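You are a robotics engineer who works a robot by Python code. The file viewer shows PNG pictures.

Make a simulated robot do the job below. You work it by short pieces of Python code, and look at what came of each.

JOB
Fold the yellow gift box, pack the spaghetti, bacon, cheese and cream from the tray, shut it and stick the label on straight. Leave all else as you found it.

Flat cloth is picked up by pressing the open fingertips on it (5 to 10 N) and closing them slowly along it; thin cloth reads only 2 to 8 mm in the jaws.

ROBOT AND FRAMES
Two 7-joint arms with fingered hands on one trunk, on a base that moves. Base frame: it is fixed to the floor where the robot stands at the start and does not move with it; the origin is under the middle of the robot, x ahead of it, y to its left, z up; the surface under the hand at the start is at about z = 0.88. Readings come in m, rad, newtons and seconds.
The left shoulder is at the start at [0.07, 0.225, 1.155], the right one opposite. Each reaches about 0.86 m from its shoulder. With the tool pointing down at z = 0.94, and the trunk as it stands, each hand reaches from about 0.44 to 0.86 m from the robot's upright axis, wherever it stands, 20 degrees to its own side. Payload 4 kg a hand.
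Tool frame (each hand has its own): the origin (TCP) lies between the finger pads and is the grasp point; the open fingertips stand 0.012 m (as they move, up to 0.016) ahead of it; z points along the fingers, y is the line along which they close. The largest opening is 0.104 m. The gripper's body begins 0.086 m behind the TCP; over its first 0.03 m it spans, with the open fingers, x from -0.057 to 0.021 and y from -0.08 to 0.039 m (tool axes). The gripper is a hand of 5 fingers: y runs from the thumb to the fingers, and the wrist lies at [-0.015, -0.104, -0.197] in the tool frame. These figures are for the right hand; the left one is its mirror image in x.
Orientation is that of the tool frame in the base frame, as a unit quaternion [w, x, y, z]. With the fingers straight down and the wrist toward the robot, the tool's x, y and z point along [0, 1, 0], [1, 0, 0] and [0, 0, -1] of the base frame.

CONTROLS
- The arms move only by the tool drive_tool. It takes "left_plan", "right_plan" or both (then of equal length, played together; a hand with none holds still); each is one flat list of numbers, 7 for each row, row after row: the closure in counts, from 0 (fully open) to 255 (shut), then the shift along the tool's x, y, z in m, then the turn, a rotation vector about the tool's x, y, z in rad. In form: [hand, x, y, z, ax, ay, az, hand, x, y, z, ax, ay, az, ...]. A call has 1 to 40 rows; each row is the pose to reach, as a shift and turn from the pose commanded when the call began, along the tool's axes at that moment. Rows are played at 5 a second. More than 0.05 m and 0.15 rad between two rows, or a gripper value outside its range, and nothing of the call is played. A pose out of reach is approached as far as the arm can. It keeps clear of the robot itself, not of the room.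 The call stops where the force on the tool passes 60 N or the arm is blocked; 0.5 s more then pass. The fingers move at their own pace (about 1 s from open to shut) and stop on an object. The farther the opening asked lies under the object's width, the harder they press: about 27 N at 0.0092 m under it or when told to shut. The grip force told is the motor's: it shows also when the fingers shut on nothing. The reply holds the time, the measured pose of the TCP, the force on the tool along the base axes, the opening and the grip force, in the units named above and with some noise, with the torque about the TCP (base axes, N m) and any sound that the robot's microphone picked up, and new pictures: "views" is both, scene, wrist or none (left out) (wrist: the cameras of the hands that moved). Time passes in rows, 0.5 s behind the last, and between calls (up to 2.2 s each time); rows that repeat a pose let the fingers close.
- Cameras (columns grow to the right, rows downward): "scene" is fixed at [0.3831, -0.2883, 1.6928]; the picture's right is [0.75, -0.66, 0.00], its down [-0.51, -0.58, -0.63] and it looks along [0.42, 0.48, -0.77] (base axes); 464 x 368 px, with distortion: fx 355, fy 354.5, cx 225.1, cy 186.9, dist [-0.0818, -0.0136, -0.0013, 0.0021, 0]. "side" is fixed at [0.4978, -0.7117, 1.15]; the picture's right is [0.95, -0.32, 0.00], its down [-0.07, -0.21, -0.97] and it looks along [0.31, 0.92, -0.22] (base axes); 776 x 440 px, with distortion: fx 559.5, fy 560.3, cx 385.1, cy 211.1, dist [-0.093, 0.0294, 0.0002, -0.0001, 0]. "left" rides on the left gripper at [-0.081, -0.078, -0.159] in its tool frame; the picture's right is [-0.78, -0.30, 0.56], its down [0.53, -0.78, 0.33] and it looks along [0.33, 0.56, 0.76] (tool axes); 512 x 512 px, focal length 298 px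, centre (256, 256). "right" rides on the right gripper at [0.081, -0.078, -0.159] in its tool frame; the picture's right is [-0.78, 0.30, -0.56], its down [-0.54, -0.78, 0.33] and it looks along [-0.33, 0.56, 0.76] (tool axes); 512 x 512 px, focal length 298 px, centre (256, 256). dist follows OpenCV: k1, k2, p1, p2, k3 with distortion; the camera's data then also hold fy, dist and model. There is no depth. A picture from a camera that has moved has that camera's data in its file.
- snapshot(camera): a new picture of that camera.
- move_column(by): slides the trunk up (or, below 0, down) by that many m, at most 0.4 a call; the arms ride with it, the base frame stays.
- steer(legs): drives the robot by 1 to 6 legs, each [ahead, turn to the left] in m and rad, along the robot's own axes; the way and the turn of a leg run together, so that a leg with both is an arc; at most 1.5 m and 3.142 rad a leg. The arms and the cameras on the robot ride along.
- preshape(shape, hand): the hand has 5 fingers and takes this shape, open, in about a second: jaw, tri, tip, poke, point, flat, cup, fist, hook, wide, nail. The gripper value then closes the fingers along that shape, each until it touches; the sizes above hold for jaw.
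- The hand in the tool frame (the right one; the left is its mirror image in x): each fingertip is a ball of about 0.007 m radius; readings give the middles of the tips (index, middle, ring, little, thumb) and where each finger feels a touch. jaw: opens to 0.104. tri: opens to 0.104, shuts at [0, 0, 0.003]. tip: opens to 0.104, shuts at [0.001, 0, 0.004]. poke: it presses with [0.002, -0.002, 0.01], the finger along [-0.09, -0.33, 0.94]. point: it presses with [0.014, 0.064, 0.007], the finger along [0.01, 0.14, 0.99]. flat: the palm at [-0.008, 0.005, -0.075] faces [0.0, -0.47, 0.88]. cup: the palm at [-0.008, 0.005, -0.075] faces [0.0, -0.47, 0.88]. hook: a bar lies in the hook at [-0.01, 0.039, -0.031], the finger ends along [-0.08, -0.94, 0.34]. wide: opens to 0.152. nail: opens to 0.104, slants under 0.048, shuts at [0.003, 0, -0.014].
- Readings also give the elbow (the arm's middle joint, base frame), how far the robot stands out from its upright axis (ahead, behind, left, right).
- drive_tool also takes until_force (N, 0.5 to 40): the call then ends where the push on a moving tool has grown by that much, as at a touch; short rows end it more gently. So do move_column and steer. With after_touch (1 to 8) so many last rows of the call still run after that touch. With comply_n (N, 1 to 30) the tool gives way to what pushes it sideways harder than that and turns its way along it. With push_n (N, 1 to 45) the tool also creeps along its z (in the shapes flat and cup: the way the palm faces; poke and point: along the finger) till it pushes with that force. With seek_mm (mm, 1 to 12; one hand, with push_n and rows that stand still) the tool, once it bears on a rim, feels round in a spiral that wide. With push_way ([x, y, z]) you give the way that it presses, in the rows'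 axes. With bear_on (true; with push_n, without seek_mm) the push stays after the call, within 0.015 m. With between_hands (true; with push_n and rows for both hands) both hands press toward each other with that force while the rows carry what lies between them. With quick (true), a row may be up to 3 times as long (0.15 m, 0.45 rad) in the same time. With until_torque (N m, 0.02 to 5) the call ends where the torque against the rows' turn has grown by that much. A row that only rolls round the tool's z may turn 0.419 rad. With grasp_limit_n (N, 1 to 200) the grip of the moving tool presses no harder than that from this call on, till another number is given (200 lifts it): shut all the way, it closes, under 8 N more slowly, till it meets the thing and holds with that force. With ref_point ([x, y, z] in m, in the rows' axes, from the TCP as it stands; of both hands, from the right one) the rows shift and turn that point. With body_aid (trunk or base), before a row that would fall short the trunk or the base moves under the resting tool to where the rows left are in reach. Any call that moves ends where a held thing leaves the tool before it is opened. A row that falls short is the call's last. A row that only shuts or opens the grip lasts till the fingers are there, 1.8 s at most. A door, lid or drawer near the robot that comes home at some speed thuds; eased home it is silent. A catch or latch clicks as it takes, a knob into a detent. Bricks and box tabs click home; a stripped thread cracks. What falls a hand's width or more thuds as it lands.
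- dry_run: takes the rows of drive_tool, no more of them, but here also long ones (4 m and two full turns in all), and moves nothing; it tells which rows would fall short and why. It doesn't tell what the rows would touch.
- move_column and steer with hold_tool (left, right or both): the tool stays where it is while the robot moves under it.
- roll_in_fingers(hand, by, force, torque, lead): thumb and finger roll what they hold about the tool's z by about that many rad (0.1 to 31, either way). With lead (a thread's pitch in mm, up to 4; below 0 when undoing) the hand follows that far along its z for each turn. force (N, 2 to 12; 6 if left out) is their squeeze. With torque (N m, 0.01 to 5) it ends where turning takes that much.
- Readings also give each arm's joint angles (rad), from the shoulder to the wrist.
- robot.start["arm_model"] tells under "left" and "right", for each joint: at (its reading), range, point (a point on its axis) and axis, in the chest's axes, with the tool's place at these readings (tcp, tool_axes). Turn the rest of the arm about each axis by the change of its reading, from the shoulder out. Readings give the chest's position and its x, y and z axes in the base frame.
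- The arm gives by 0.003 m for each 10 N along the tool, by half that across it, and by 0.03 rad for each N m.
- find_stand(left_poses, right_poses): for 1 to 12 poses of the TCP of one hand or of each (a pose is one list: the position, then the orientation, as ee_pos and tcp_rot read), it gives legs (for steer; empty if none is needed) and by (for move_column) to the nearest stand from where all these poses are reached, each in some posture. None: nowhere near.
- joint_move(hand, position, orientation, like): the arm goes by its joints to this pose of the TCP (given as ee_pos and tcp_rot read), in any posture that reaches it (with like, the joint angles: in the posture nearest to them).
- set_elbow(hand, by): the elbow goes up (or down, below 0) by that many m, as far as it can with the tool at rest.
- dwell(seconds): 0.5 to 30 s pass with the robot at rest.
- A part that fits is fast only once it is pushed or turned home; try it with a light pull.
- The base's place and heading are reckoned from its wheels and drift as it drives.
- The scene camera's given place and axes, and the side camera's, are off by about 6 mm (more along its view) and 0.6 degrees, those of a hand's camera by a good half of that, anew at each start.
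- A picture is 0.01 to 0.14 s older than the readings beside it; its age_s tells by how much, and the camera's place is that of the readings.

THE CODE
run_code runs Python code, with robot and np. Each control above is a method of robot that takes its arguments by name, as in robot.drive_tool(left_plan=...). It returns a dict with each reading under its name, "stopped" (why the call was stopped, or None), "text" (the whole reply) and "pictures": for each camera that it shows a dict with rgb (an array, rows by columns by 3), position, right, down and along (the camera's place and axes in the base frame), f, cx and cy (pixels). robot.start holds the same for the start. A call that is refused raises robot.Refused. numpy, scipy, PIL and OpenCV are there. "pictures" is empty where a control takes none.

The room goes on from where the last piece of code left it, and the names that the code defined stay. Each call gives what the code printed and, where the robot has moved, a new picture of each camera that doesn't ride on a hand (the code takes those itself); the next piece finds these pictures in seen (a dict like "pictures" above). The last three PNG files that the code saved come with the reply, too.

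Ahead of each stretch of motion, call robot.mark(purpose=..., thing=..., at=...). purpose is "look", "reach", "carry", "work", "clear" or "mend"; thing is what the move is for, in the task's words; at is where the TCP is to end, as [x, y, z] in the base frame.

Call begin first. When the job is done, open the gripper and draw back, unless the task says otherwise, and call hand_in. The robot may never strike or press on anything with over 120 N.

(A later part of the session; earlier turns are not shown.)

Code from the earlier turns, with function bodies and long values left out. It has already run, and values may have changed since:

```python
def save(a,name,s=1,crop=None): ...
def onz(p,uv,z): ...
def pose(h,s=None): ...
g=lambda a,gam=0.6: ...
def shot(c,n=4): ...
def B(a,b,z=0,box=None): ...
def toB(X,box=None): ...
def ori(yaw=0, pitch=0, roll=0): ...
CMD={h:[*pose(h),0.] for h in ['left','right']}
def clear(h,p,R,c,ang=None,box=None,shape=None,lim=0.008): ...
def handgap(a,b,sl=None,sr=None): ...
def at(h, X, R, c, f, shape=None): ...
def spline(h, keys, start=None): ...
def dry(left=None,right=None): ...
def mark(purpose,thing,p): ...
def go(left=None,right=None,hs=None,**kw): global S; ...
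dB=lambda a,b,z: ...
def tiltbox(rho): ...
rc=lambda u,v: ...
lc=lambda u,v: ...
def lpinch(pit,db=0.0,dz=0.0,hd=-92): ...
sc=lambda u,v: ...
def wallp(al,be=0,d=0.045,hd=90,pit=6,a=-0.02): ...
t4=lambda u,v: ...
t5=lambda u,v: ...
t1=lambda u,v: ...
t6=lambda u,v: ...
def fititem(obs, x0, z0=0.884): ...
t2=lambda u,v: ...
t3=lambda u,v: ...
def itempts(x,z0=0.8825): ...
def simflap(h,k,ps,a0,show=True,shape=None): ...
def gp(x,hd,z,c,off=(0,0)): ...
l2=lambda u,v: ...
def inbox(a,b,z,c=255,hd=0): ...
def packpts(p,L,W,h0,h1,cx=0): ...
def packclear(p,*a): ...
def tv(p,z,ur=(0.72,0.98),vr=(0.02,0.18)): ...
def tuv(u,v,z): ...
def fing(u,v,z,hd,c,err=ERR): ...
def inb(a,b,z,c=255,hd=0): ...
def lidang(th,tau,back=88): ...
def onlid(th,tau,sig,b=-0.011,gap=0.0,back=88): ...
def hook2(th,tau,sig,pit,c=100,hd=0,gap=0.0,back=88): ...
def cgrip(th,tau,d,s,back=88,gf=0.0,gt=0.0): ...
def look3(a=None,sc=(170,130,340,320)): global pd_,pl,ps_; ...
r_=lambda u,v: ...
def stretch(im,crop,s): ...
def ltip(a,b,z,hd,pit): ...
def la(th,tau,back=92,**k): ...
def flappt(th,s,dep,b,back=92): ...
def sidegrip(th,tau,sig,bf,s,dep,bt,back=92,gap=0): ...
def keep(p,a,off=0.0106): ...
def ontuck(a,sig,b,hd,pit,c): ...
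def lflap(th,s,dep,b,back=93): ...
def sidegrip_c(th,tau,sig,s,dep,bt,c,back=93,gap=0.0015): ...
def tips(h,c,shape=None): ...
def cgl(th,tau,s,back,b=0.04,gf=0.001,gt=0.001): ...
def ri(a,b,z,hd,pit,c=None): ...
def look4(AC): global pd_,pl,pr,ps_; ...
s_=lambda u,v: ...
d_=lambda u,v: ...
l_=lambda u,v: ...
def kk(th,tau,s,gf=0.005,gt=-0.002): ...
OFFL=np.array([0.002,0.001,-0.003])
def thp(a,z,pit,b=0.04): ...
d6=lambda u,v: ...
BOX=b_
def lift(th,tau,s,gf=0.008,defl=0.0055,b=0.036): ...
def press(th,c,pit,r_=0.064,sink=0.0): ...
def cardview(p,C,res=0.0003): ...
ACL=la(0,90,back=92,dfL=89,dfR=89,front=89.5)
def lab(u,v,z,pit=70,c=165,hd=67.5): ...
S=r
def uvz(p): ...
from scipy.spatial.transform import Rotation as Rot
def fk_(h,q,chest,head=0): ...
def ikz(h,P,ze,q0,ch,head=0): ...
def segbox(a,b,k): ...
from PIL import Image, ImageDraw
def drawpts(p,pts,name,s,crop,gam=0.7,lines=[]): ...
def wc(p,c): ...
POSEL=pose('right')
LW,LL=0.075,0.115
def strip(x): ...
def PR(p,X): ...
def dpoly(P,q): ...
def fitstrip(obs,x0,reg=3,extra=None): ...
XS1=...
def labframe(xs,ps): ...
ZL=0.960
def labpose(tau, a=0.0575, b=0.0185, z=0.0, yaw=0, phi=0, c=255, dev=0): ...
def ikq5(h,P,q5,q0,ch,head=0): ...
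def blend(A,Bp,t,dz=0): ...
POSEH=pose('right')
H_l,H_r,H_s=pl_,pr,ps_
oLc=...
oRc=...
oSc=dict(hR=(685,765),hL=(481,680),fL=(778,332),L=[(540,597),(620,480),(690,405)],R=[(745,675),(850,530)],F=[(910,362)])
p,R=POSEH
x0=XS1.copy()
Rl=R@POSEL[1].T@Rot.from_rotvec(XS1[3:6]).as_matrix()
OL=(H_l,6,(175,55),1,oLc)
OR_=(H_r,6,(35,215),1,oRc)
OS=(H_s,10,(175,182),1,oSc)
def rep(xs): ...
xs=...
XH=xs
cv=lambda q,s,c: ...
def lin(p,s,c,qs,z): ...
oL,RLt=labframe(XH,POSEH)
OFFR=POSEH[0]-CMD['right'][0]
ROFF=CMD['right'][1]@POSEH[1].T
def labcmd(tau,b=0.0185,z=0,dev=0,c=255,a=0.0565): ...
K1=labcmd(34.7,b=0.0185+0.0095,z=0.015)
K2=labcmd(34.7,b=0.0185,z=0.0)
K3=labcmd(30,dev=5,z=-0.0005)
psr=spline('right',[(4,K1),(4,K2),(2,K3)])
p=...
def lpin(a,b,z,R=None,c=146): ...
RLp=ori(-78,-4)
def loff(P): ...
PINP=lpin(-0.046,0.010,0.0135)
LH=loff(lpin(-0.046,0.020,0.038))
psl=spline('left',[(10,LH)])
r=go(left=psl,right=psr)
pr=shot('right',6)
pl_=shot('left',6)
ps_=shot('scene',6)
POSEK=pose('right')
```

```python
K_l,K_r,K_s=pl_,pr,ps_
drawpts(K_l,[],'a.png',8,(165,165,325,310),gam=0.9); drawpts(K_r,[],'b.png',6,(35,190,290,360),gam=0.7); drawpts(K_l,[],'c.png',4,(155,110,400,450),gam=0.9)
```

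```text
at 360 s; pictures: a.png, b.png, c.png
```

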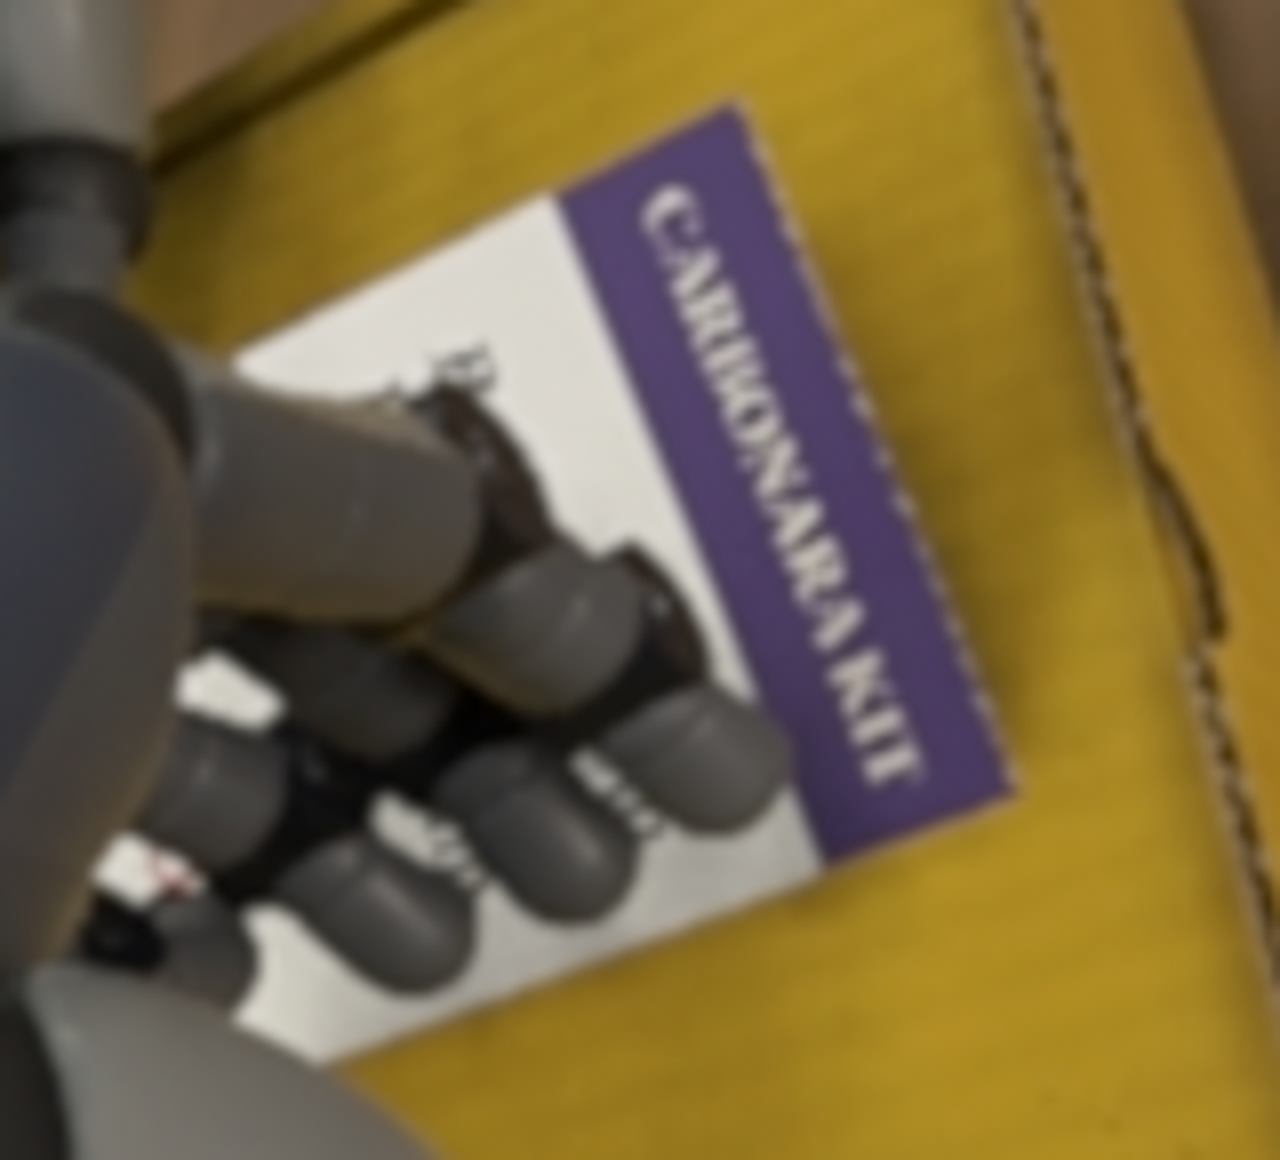

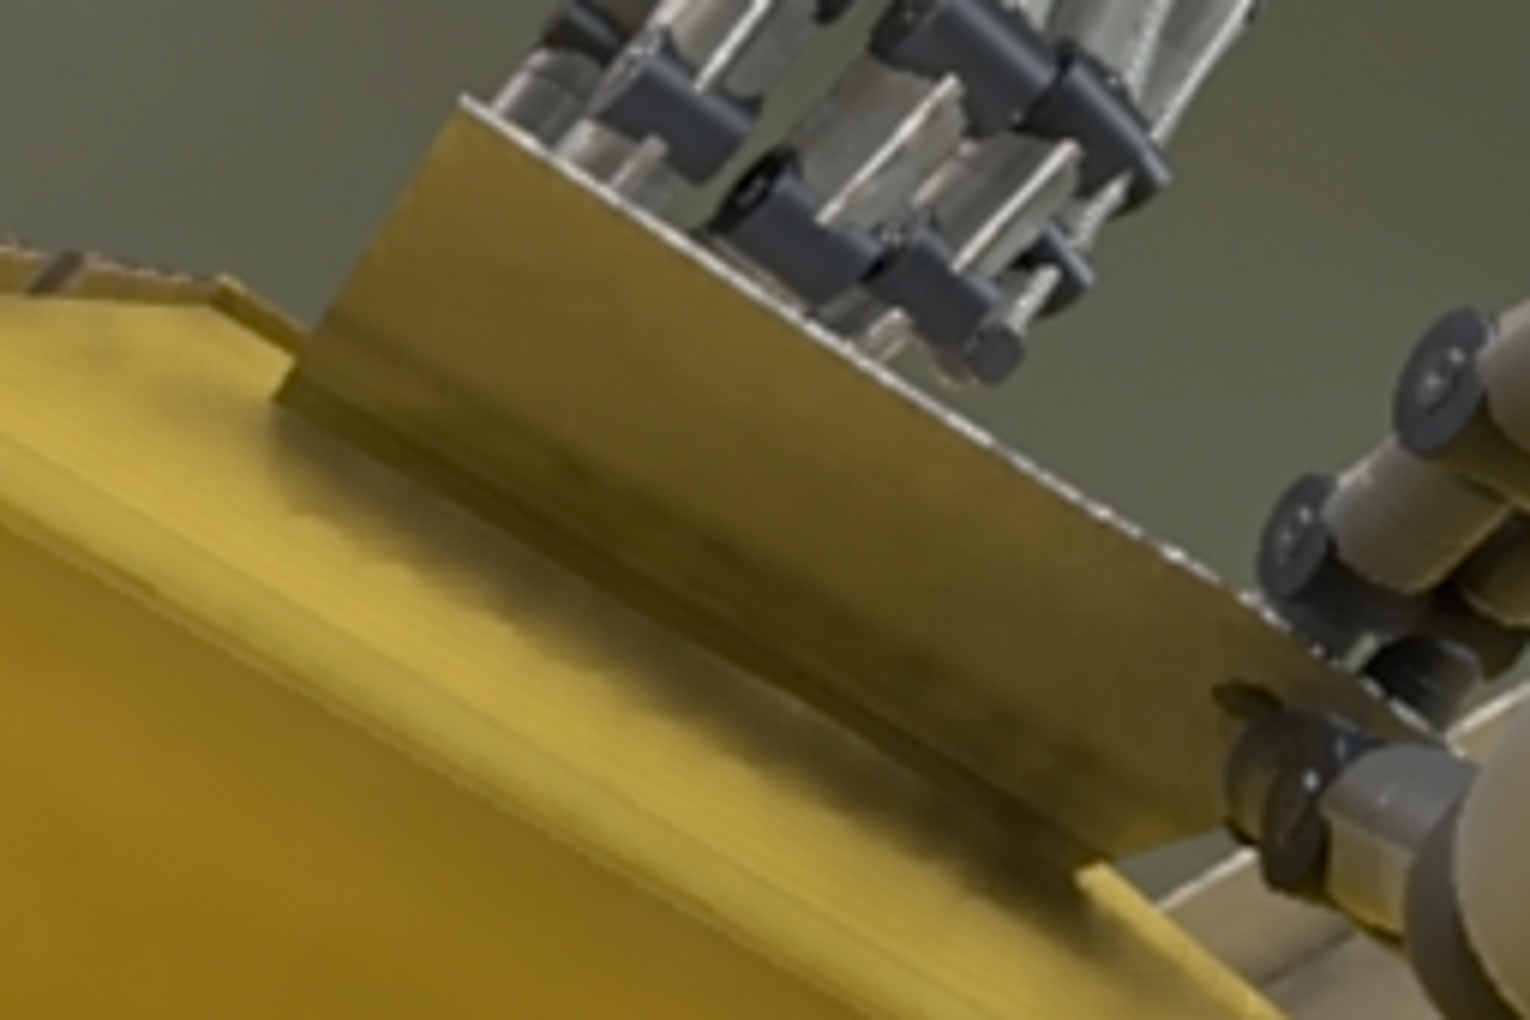

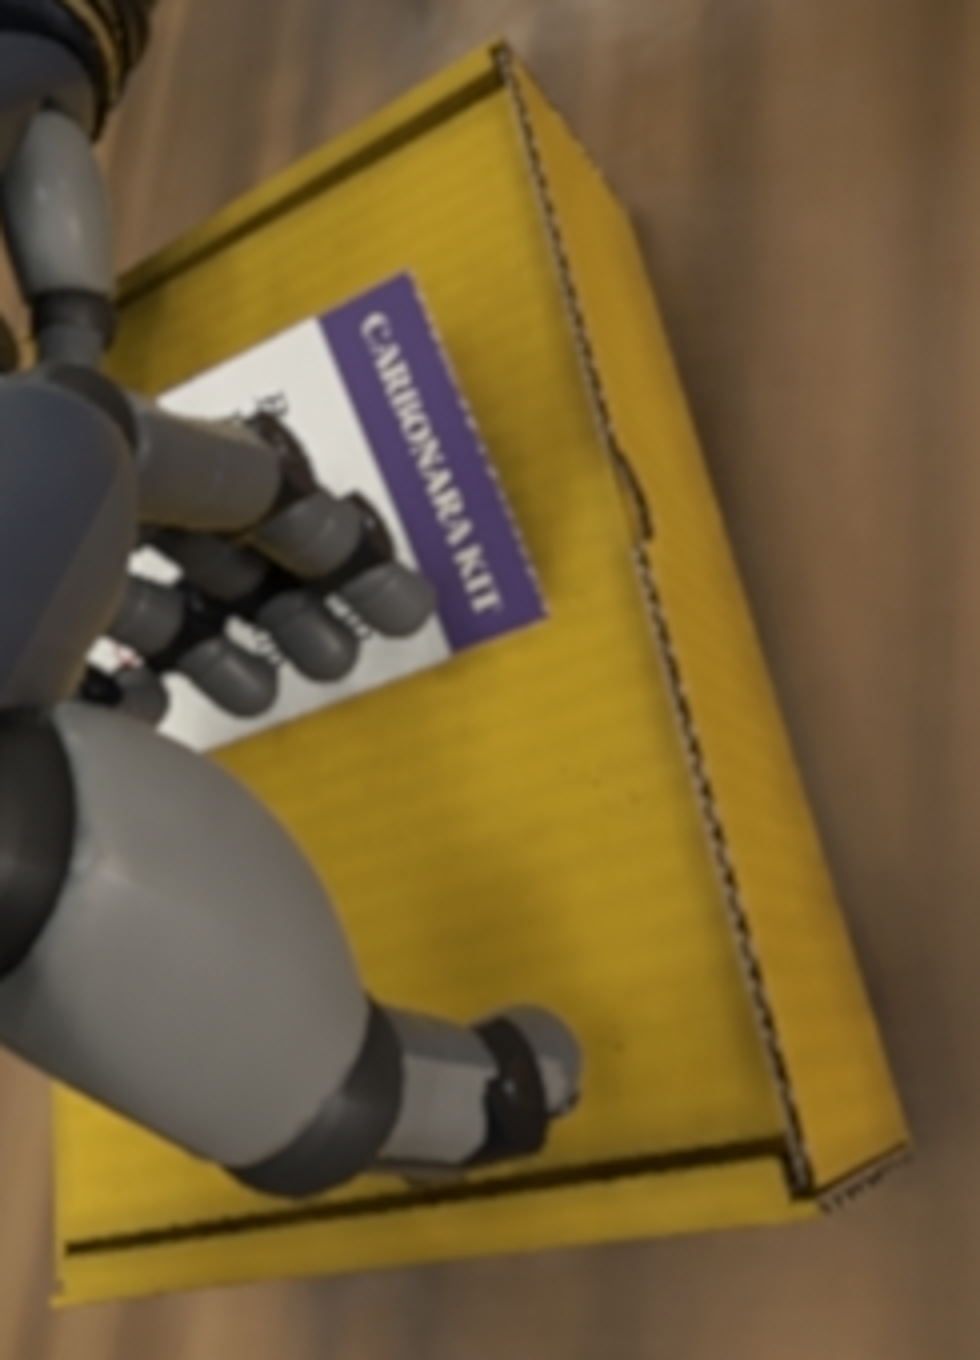

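```python
oLc=dict(hR=(737,92),hL=(1020,795),R=[(552,193),(400,271),(238,355)],L=[(828,868),(600,958),(330,1068)])
oRc=dict(hR=(463,97),hL=(272,402),fL=(1095,868),R=[(700,250),(850,348),(985,437),(1100,512),(1175,556),(1250,600),(1410,716)],L=[(500,535),(750,668),(900,755)],F=[(1222,828)])
oSc=dict(hR=(655,818),hL=(456,685),fL=(793,406),L=[(520,625),(620,541),(710,467)],R=[(735,757),(850,640)],F=[(918,468)])
OL=(K_l,8,(165,165),1,oLc); OR_=(K_r,6,(35,190),1,oRc); OS=(K_s,10,(175,182),1,oSc)
p,R=POSEK; x0=XH.copy(); Rl=R@POSEH[1].T@Rot.from_rotvec(XH[3:6]).as_matrix()
x0[:3]=p+R@POSEH[1].T@(XH[:3]-POSEH[0]); x0[3:6]=Rot.from_matrix(Rl).as_rotvec(); x0[6:]=0
for nm,obs in (('l',[OL]),('r',[OR_]),('l+s',[OL,OS]),('l+r',[OL,OR_]),('all',[OL,OR_,OS])):
    xs,res=fitstrip(obs,x0,reg=12); print(nm,'rms %.2f'%np.sqrt(np.mean(res[:-9]**2))); rep(xs)
XK=xs
for z in (0.957,0.960):
  print('L label edge',lin(K_l,8,(165,165),[(1020,795),(330,1068)],z))
  print('S label edge',lin(K_s,10,(175,182),[(456,685),(793,406)],z))
print('L left seam',lin(K_l,4,(155,110),[(780,1146),(68,1250)],0.960))
print('L left outer',lin(K_l,4,(155,110),[(815,1217),(52,1306)],0.960))
print('L right outer',lin(K_l,4,(155,110),[(497,37),(118,276)],0.960))
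print('L front',lin(K_l,4,(155,110),[(505,65),(802,1190)],0.960))
pl,Rl_=pose('left'); print([np.round(toB(pl+Rl_@np.array(t)),4) for t in S['left_fingertips']])
pl,Rl_=pose('right'); print([np.round(toB(pl+Rl_@np.array(t)),4) for t in S['right_fingertips']])
```

```text
l rms 0.14
  bend [ 0.  0.  0.  0. -0. -0. -0. -0. -0.] tau 23.0 yaw of Y 0.67
   {'fR': [0.0532, -0.0449, 0.1209], 'fL': [0.0524, 0.0241, 0.0915], 'mL': [0.0181, 0.0222, 0.088], 'hR': [-0.0611, -0.051, 0.1098], 'hL': [-0.0619, 0.018, 0.0804]}
r rms 0.33
  bend [ 0.  1.  1.  0. -0. -0. -0. -0. -0.] tau 26.7 yaw of Y -1.13
   {'fR': [0.0568, -0.0466, 0.1146], 'fL': [0.0581, 0.0204, 0.0809], 'mL': [0.0236, 0.0205, 0.0797], 'hR': [-0.058, -0.0474, 0.1086], 'hL': [-0.0567, 0.0196, 0.0749]}
l+s rms 0.34
  bend [ 1.  1.  2.  2.  2.  1.  0. -1. -0.] tau 25.4 yaw of Y 0.20
   {'fR': [0.0539, -0.0493, 0.1125], 'fL': [0.0536, 0.0185, 0.0803], 'mL': [0.0192, 0.019, 0.0817], 'hR': [-0.0609, -0.0509, 0.1098], 'hL': [-0.0612, 0.0168, 0.0776]}
l+r rms 0.99
  bend [ 0.  1.  1.  0. -0. -0. -0. -0.  0.] tau 26.2 yaw of Y -0.20
   {'fR': [0.0567, -0.0492, 0.1143], 'fL': [0.0569, 0.0181, 0.0812], 'mL': [0.0224, 0.0176, 0.08], 'hR': [-0.0581, -0.0519, 0.1081], 'hL': [-0.0579, 0.0154, 0.0749]}
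all rms 0.99
  bend [ 1.  1.  2.  0.  0. -0. -1. -0.  0.] tau 26.2 yaw of Y -0.18
   {'fR': [0.0565, -0.0491, 0.114], 'fL': [0.0567, 0.0182, 0.0809], 'mL': [0.0222, 0.0179, 0.08], 'hR': [-0.0583, -0.0516, 0.1081], 'hL': [-0.0581, 0.0157, 0.075]}
L label edge ([[-0.0599, 0.0159], [0.0309, 0.0169]], np.float64(0.63))
S label edge ([[-0.0592, 0.017], [0.0553, 0.0211]], np.float64(2.03))
L label edge ([[-0.061, 0.0172], [0.0284, 0.0182]], np.float64(0.63))
S label edge ([[-0.0603, 0.0158], [0.0537, 0.0198]], np.float64(2.03))
L left seam ([[-0.0783, 0.1149], [0.0785, 0.1139]], np.float64(-0.35))
L left outer ([[-0.0807, 0.1251], [0.0838, 0.1239]], np.float64(-0.42))
L right outer ([[-0.0816, -0.129], [0.0434, -0.1294]], np.float64(-0.2))
L front ([[-0.0817, -0.1195], [-0.0799, 0.1213]], np.float64(89.57))
[array([-0.0445,  0.0198,  0.1119]), array([-0.028 ,  0.0229,  0.1125]), array([-0.0109,  0.0259,  0.1165]), array([0.0028, 0.0268, 0.1278]), array([-0.0543,  0.0989,  0.1181])]
[array([ 0.0359, -0.0336,  0.1111]), array([ 0.0516, -0.0346,  0.1126]), array([ 0.0639, -0.1023,  0.1327]), array([ 0.0756, -0.1064,  0.1351]), array([ 0.0447, -0.039 ,  0.1038])]
at 360 s; pictures: none, as the robot has not moved
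```

```python
ZL=0.9575
A0=CMD['right']; Rz_=Rot.from_euler('z',-1.0,degrees=True).as_matrix()
K4=[A0[0]+dB(0,-0.0015,-0.0015),Rz_@A0[1],255]
psr=spline('right',[(3,K4)])+[K4]*5
L1=loff(lpin(-0.045,0.0095,0.018)); L2=loff(lpin(-0.045,0.0092,0.007))
psl=spline('left',[(4,L1),(4,L2)])
mark('work','label',L2[0])
r=go(left=psl,right=psr,until_force=1.5)
print(r['stopped'])
pl,Rl_=pose('left'); print([np.round(toB(pl+Rl_@np.array(t)),4) for t in S['left_fingertips']])
pl,Rl_=pose('right'); print([np.round(toB(pl+Rl_@np.array(t)),4) for t in S['right_fingertips']])
pr=shot('right',6); pl_=shot('left',6); ps_=shot('scene',6)
drawpts(pl_,[],'a.png',3,(120,100,420,500),gam=0.9); drawpts(pr,[],'b.png',6,(35,190,290,360),gam=0.7); drawpts(ps_,[],'c.png',10,(175,182,315,318),gam=1)
```

```text
left err mm [-1.3 -0.4  6.2] rad 0.003
left resynced
right err mm [-0.3  2.3  2.6] rad 0.005
right resynced
time: 362.5
left_ee_pos: [0.6596, 0.0473, 0.9738]
left_ft_force: [-0.2, 0.3, 0.9]
left_finger_gap: 0.0636
left_grasp_force: 0.1
left_touch: [-, [0.0142, 0.0392, 0.0111], -, -, -]
left_joint angles: [1.655, 0.59, -1.915, 1.703, 1.826, -0.717, -0.391]
right_ee_pos: [0.7514, -0.0399, 0.9902]
right_ft_force: [-0.4, -0.2, 0.6]
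right_finger_gap: 0.0002
right_grasp_force: 12.3
right_touch: [[0.0092, -0.0006, 0.0023], [-0.0076, -0.0006, 0.0031], -, -, [-0.0003, -0.0004, 0.0023]]
right_joint angles: [0.7, 0.185, -0.281, 0.831, 2.143, -1.454, -1.749]
left joints allow a turn about the tool's z of: [2.618, -3.142]
right joints allow a turn about the tool's z of: [1.222, -0.698]
robot x, y, heading: [0.1511, 0.0011, -0.002]
chest position: [0.1495, 0.0005, 1.2511]
stopped in row 8 (left hand): the force on the tool changed by as much as was asked; the commanded pose now lies on the row's line, as far along as the tool got
stopped in row 8 (left hand): the force on the tool changed by as much as was asked; the commanded pose now lies on the row's line, as far along as the tool got
[array([-0.0443,  0.0097,  0.0846]), array([-0.0278,  0.0128,  0.0852]), array([-0.0107,  0.0158,  0.0893]), array([0.003 , 0.0167, 0.1006]), array([-0.0541,  0.0888,  0.0908])]
[array([ 0.0366, -0.0338,  0.1101]), array([ 0.0528, -0.0343,  0.1112]), array([ 0.0637, -0.1023,  0.1314]), array([ 0.0754, -0.1066,  0.1338]), array([ 0.0455, -0.0393,  0.1015])]
at 362 s; pictures: scene, side, a.png, b.png, c.png
```

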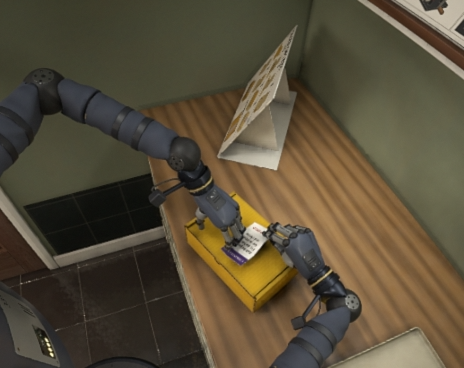

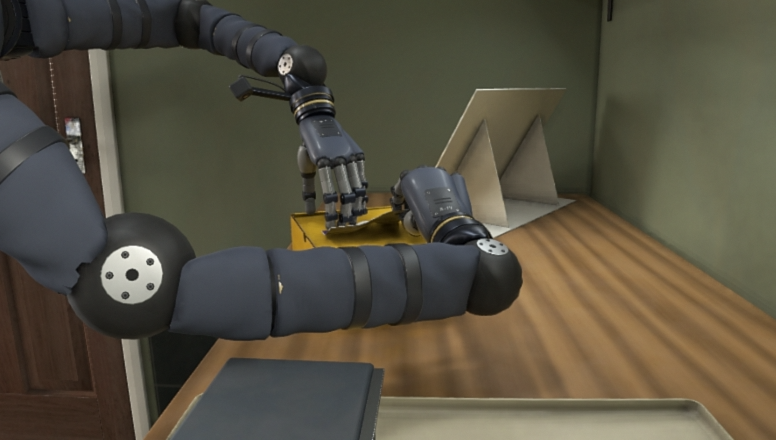

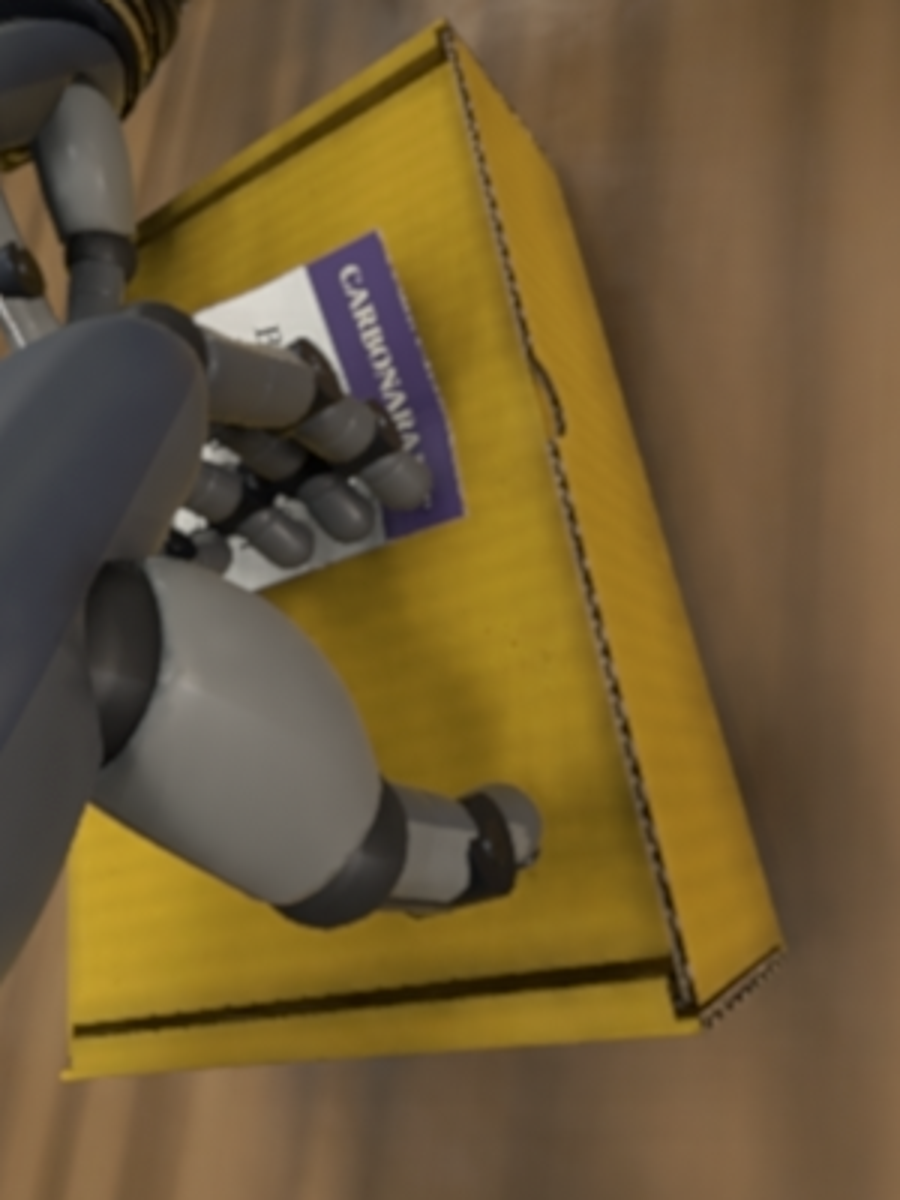

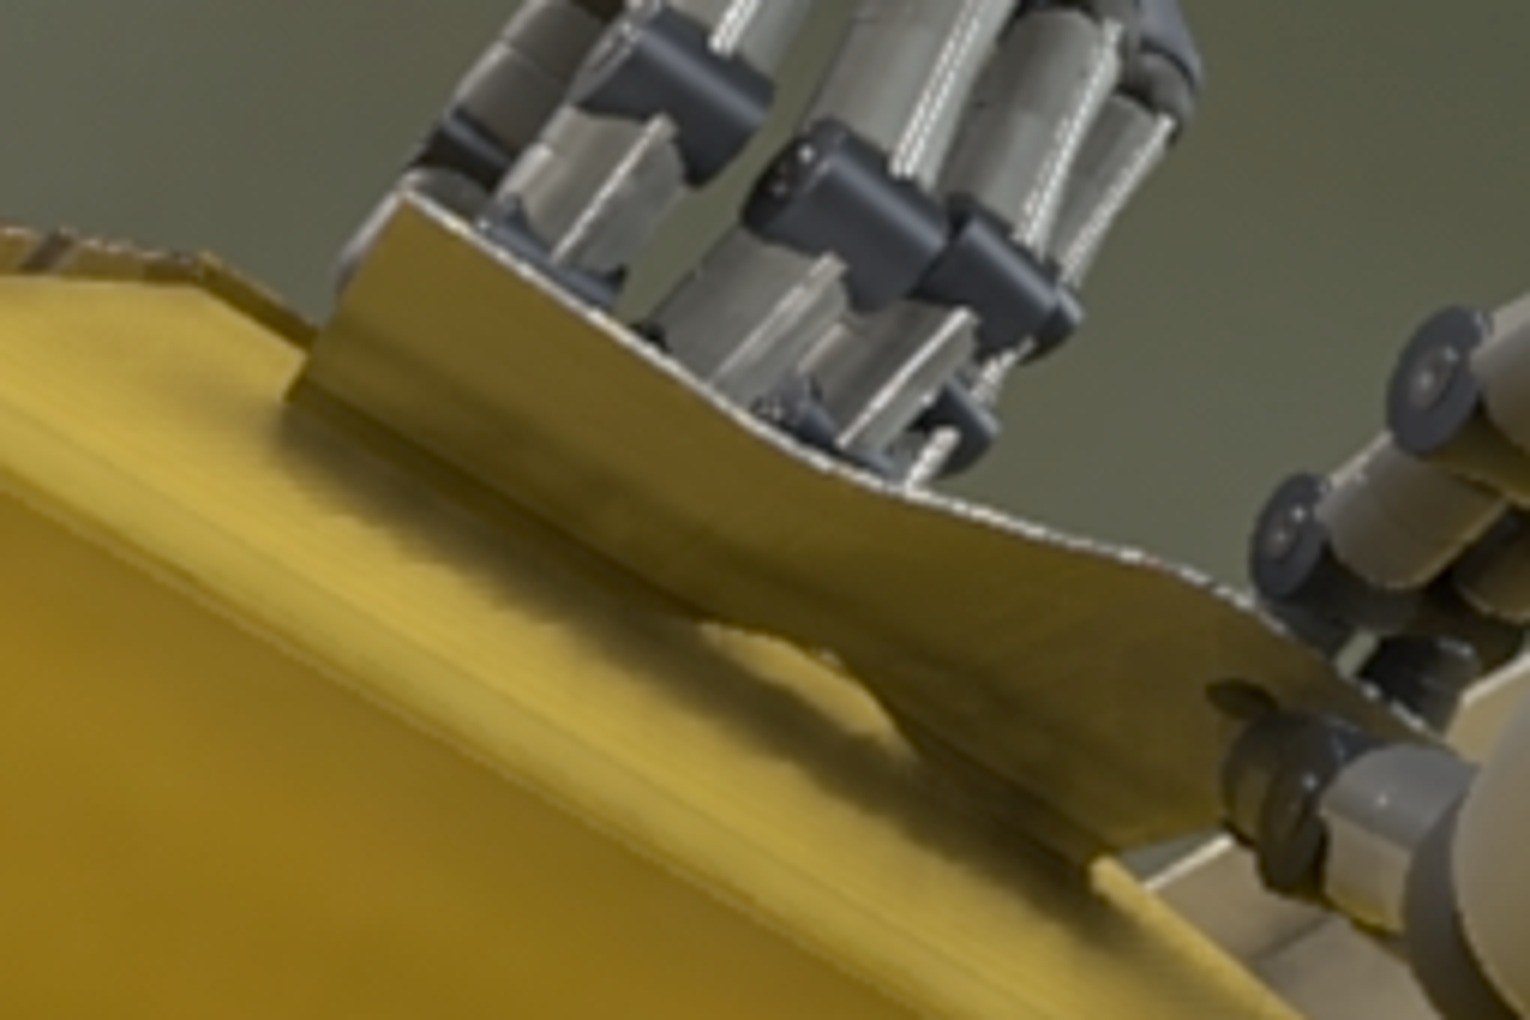

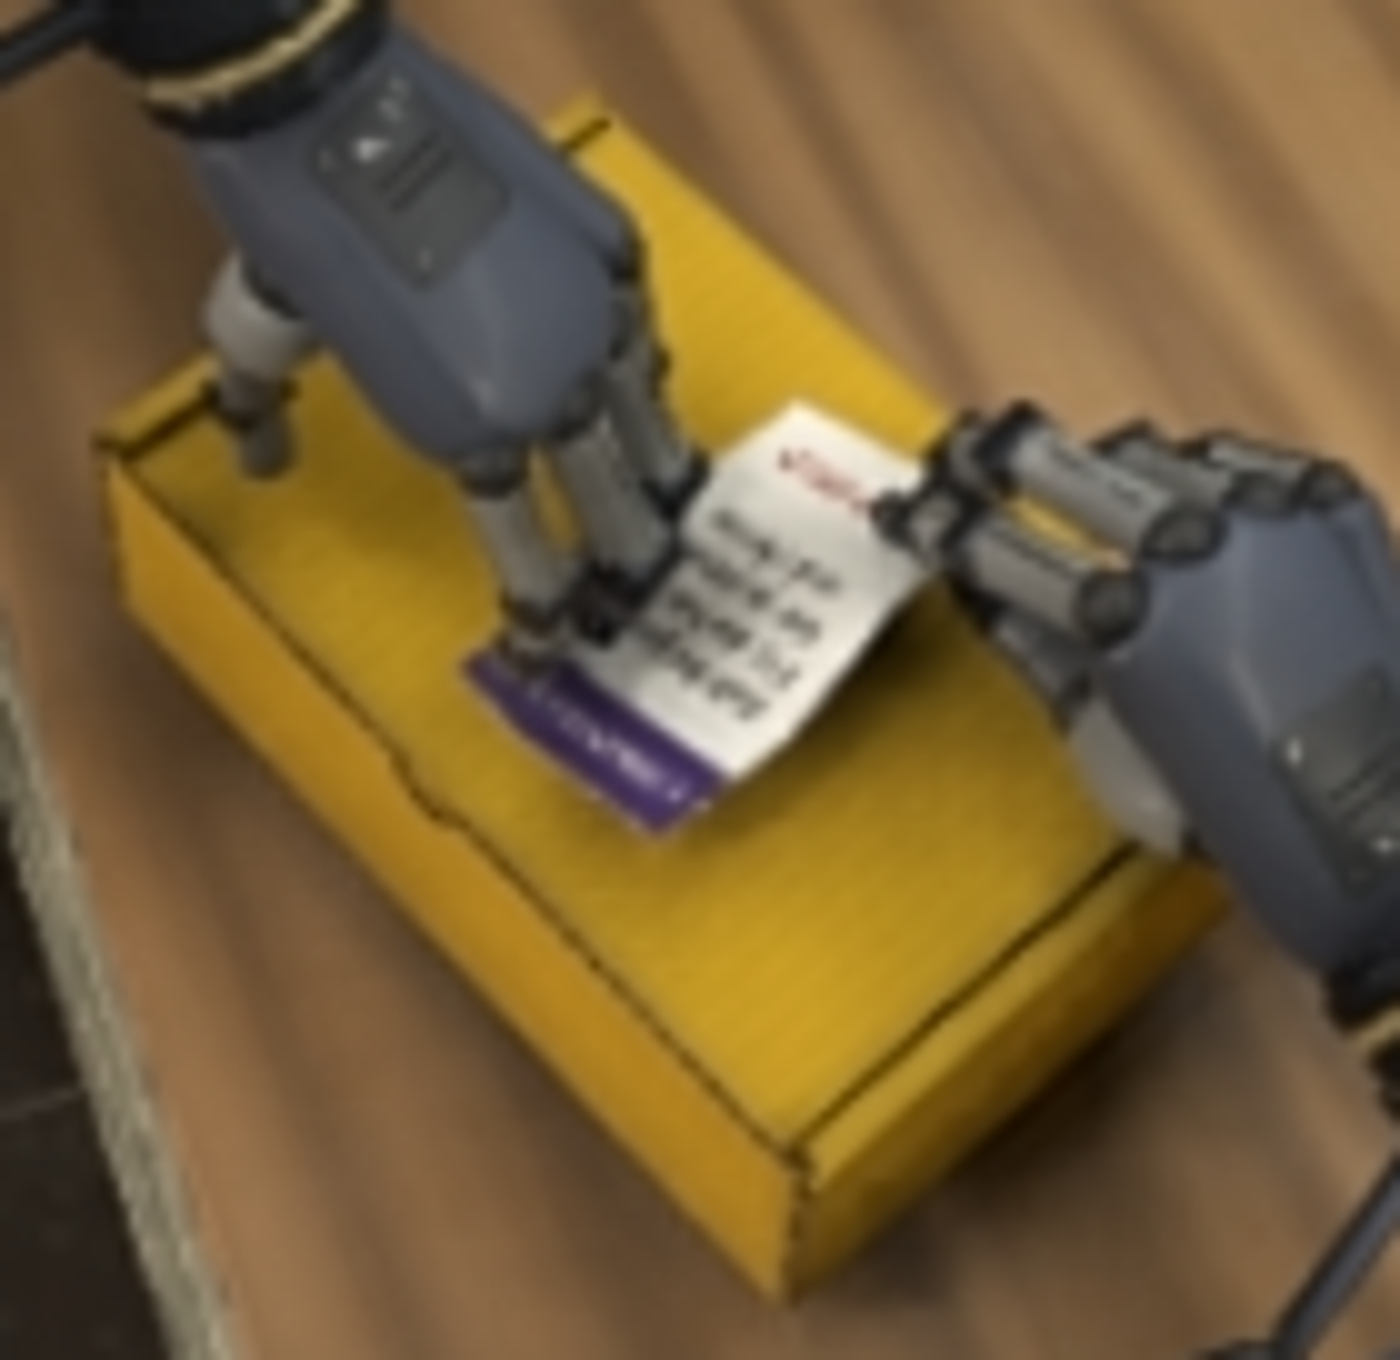

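```python
M_l,M_s=pl_,ps_
def topview(p,z=0.958,ar=(-0.095,0.095),br=(-0.135,0.135),res=0.00025,lines=True,gam=0.9):
    import cv2
    aa=np.arange(ar[1],ar[0],-res); bb=np.arange(br[1],br[0],-res)
    A_,B_=np.meshgrid(aa,bb,indexing='ij'); W=BOX['o']+np.stack([A_,B_,0*A_],-1)@BOX['R'].T; W[...,2]=z
    d=W-np.array(p['position']); x=d@np.array(p['right'])/(d@np.array(p['along'])); y=d@np.array(p['down'])/(d@np.array(p['along']))
    if 'dist' in p and p['dist'] is not None:
        k1,k2,p1,p2,k3=p['dist']; r2=x*x+y*y; f=1+k1*r2+k2*r2**2+k3*r2**3
        x,y=x*f+2*p1*x*y+p2*(r2+2*x*x), y*f+p1*(r2+2*y*y)+2*p2*x*y
    u=(p['f']*x+p['cx']).astype(np.float32); v=(p.get('fy',p['f'])*y+p['cy']).astype(np.float32)
    im=Image.fromarray(cv2.remap(np.asarray(g(p['rgb'],gam)).astype(np.uint8),u,v,cv2.INTER_CUBIC)); dr=ImageDraw.Draw(im)
    if lines:
        P=lambda a,b:((br[1]-b)/res,(ar[1]-a)/res)
        dr.line([P(0.0565,0.0185),P(0.0565,-0.0565),P(-0.0585,-0.0565),P(-0.0585,0.0185),P(0.0565,0.0185)],fill=(0,255,255))
    return im
topview(M_l).save('a.png'); topview(M_s).save('b.png')
print(lin(M_l,3,(120,100),[(464,516),(255,592)],0.958),lin(M_l,3,(120,100),[(464,516),(452,440)],0.958))
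print(CMD['left'][0]-pose('left')[0],CMD['right'][0]-pose('right')[0])
```

```text
([[-0.0564, 0.0188], [0.0081, 0.0175]], np.float64(-1.2)) ([[-0.0564, 0.0188], [-0.0573, -0.001]], np.float64(-92.85))
[ 2.77600685e-05 -3.62734473e-05 -2.65865505e-04] [ 6.69664911e-05  9.29904942e-05 -1.17213209e-04]
at 362 s; pictures: a.png, b.png
```

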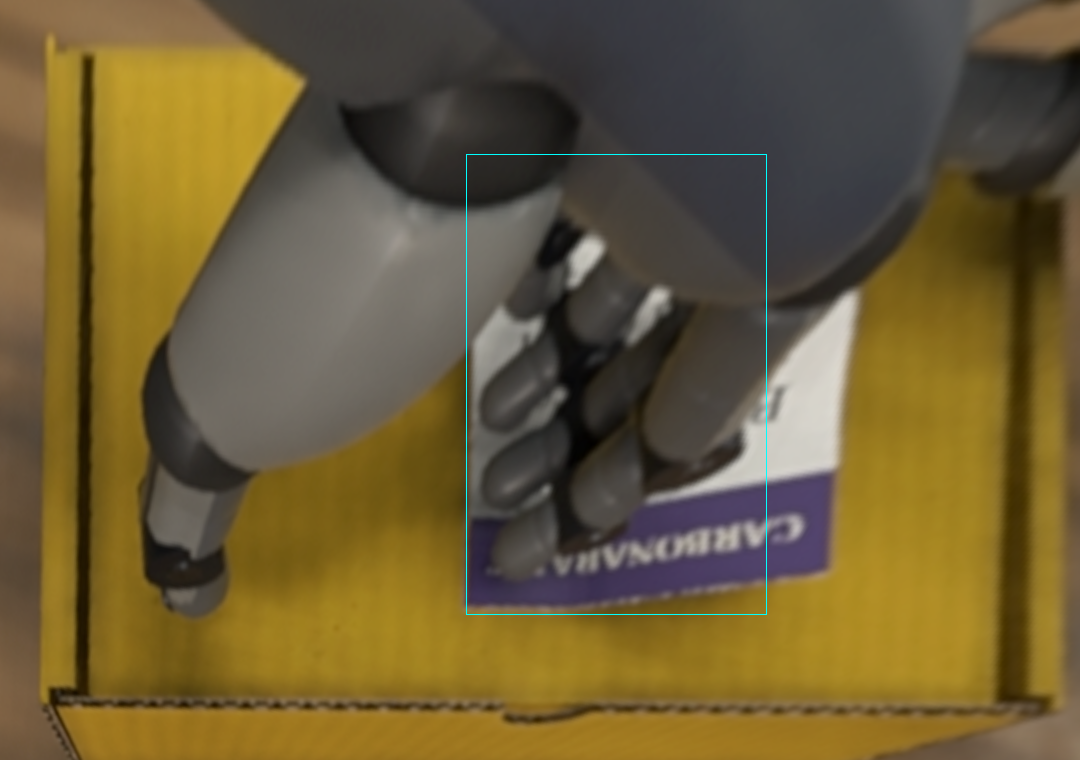

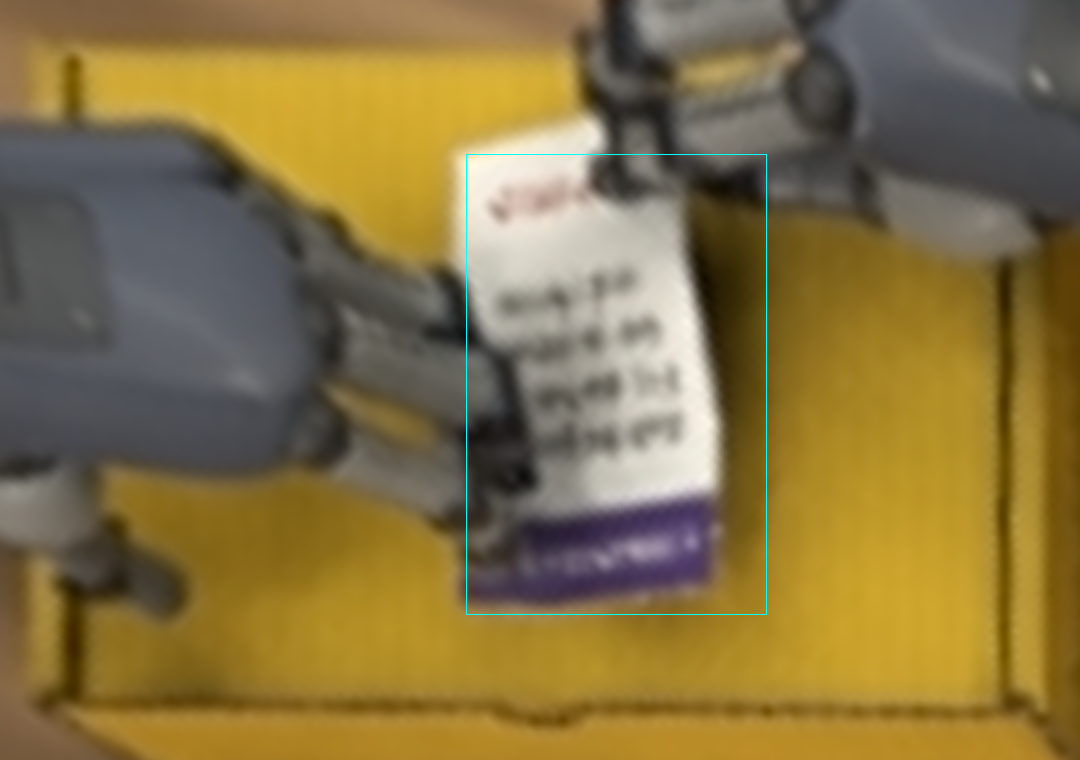

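```python
A0=CMD['right']; L0_=CMD['left']
Lp=[L0_[0]+[0,0,-0.0028],L0_[1],146]
O1=[A0[0]+[0,0,0.0005],A0[1],255]; O2=[A0[0]+[0,0,0.003],A0[1],225]; O3=[A0[0]+dB(0.001,-0.001,0.006),A0[1],205]
O4=[A0[0]+dB(0.008,-0.030,0.011),A0[1],200]
RR=[np.array([0.70,-0.21,1.085]),ori(70,52),150]
psr=[O1,O1,O2,O3,O3]+spline('right',[(4,O4),(3,[A0[0]+dB(0.0,-0.075,0.035),A0[1],185]),(6,RR)],start=O3)
psl=[[L0_[0]+[0,0,-0.0016],L0_[1],146]]+[Lp]*(len(psr)-1)
print([clear('right',p[0],p[1],p[2],ang=ACL,lim=0.008) for p in psr])
q=np.array(S['right_joint angles'])
for p in psr[5::3]:
    q,e,pts=ikq5('right',p,2.15,q,np.array(S['chest position'])); print('%.3f'%segbox(pts[3],pts[5],'disp'),end=' ')
mark('clear','label',RR[0])
r=go(left=psl,right=psr)
print(r['stopped'])
pl,Rl_=pose('left'); print([np.round(toB(pl+Rl_@np.array(t)),4) for t in S['left_fingertips']])
pr=shot('right',6); pl_=shot('left',6); ps_=shot('scene',6); pd_=shot('side',6)
topview(pl_).save('a.png'); drawpts(pr,[],'b.png',2,None,gam=0.8); topview(ps_).save('c.png')
```

```text
[[], [], ['lid-thumb 7'], ['lid-thumb 8'], ['lid-thumb 8'], [], [], [], [], [], [], [], [], [], [], [], [], []]
0.061 0.061 0.058 0.066 0.103 left err mm [-0.1 -0.2  0.7] rad 0.003
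right err mm [ 0.  -0.9 -0.9] rad 0.005
time: 366.5
left_ee_pos: [0.6595, 0.0471, 0.9714]
left_ft_force: [-0.1, -1.5, 2.7]
left_finger_gap: 0.0635
left_grasp_force: 0.0
left_touch: [-, [0.0145, 0.0383, 0.0129], -, -, -]
left_joint angles: [1.651, 0.592, -1.915, 1.703, 1.822, -0.714, -0.391]
right_ee_pos: [0.7, -0.2109, 1.0841]
right_ft_force: [-0.6, 0.6, -0.9]
right_finger_gap: 0.0419
right_grasp_force: 0.1
right_joint angles: [0.433, 0.679, -0.091, 1.566, 2.1, -1.19, -1.159]
left joints allow a turn about the tool's z of: [2.618, -3.142]
right joints allow a turn about the tool's z of: [0.873, -2.269]
robot x, y, heading: [0.1511, 0.0011, -0.002]
chest position: [0.1493, 0.0003, 1.2507]
None
[array([-0.0444,  0.0095,  0.0823]), array([-0.028 ,  0.0129,  0.0823]), array([-0.0108,  0.0156,  0.087 ]), array([0.0029, 0.0165, 0.0984]), array([-0.0542,  0.0886,  0.0883])]
at 367 s; pictures: scene, side, a.png, b.png, c.png
```

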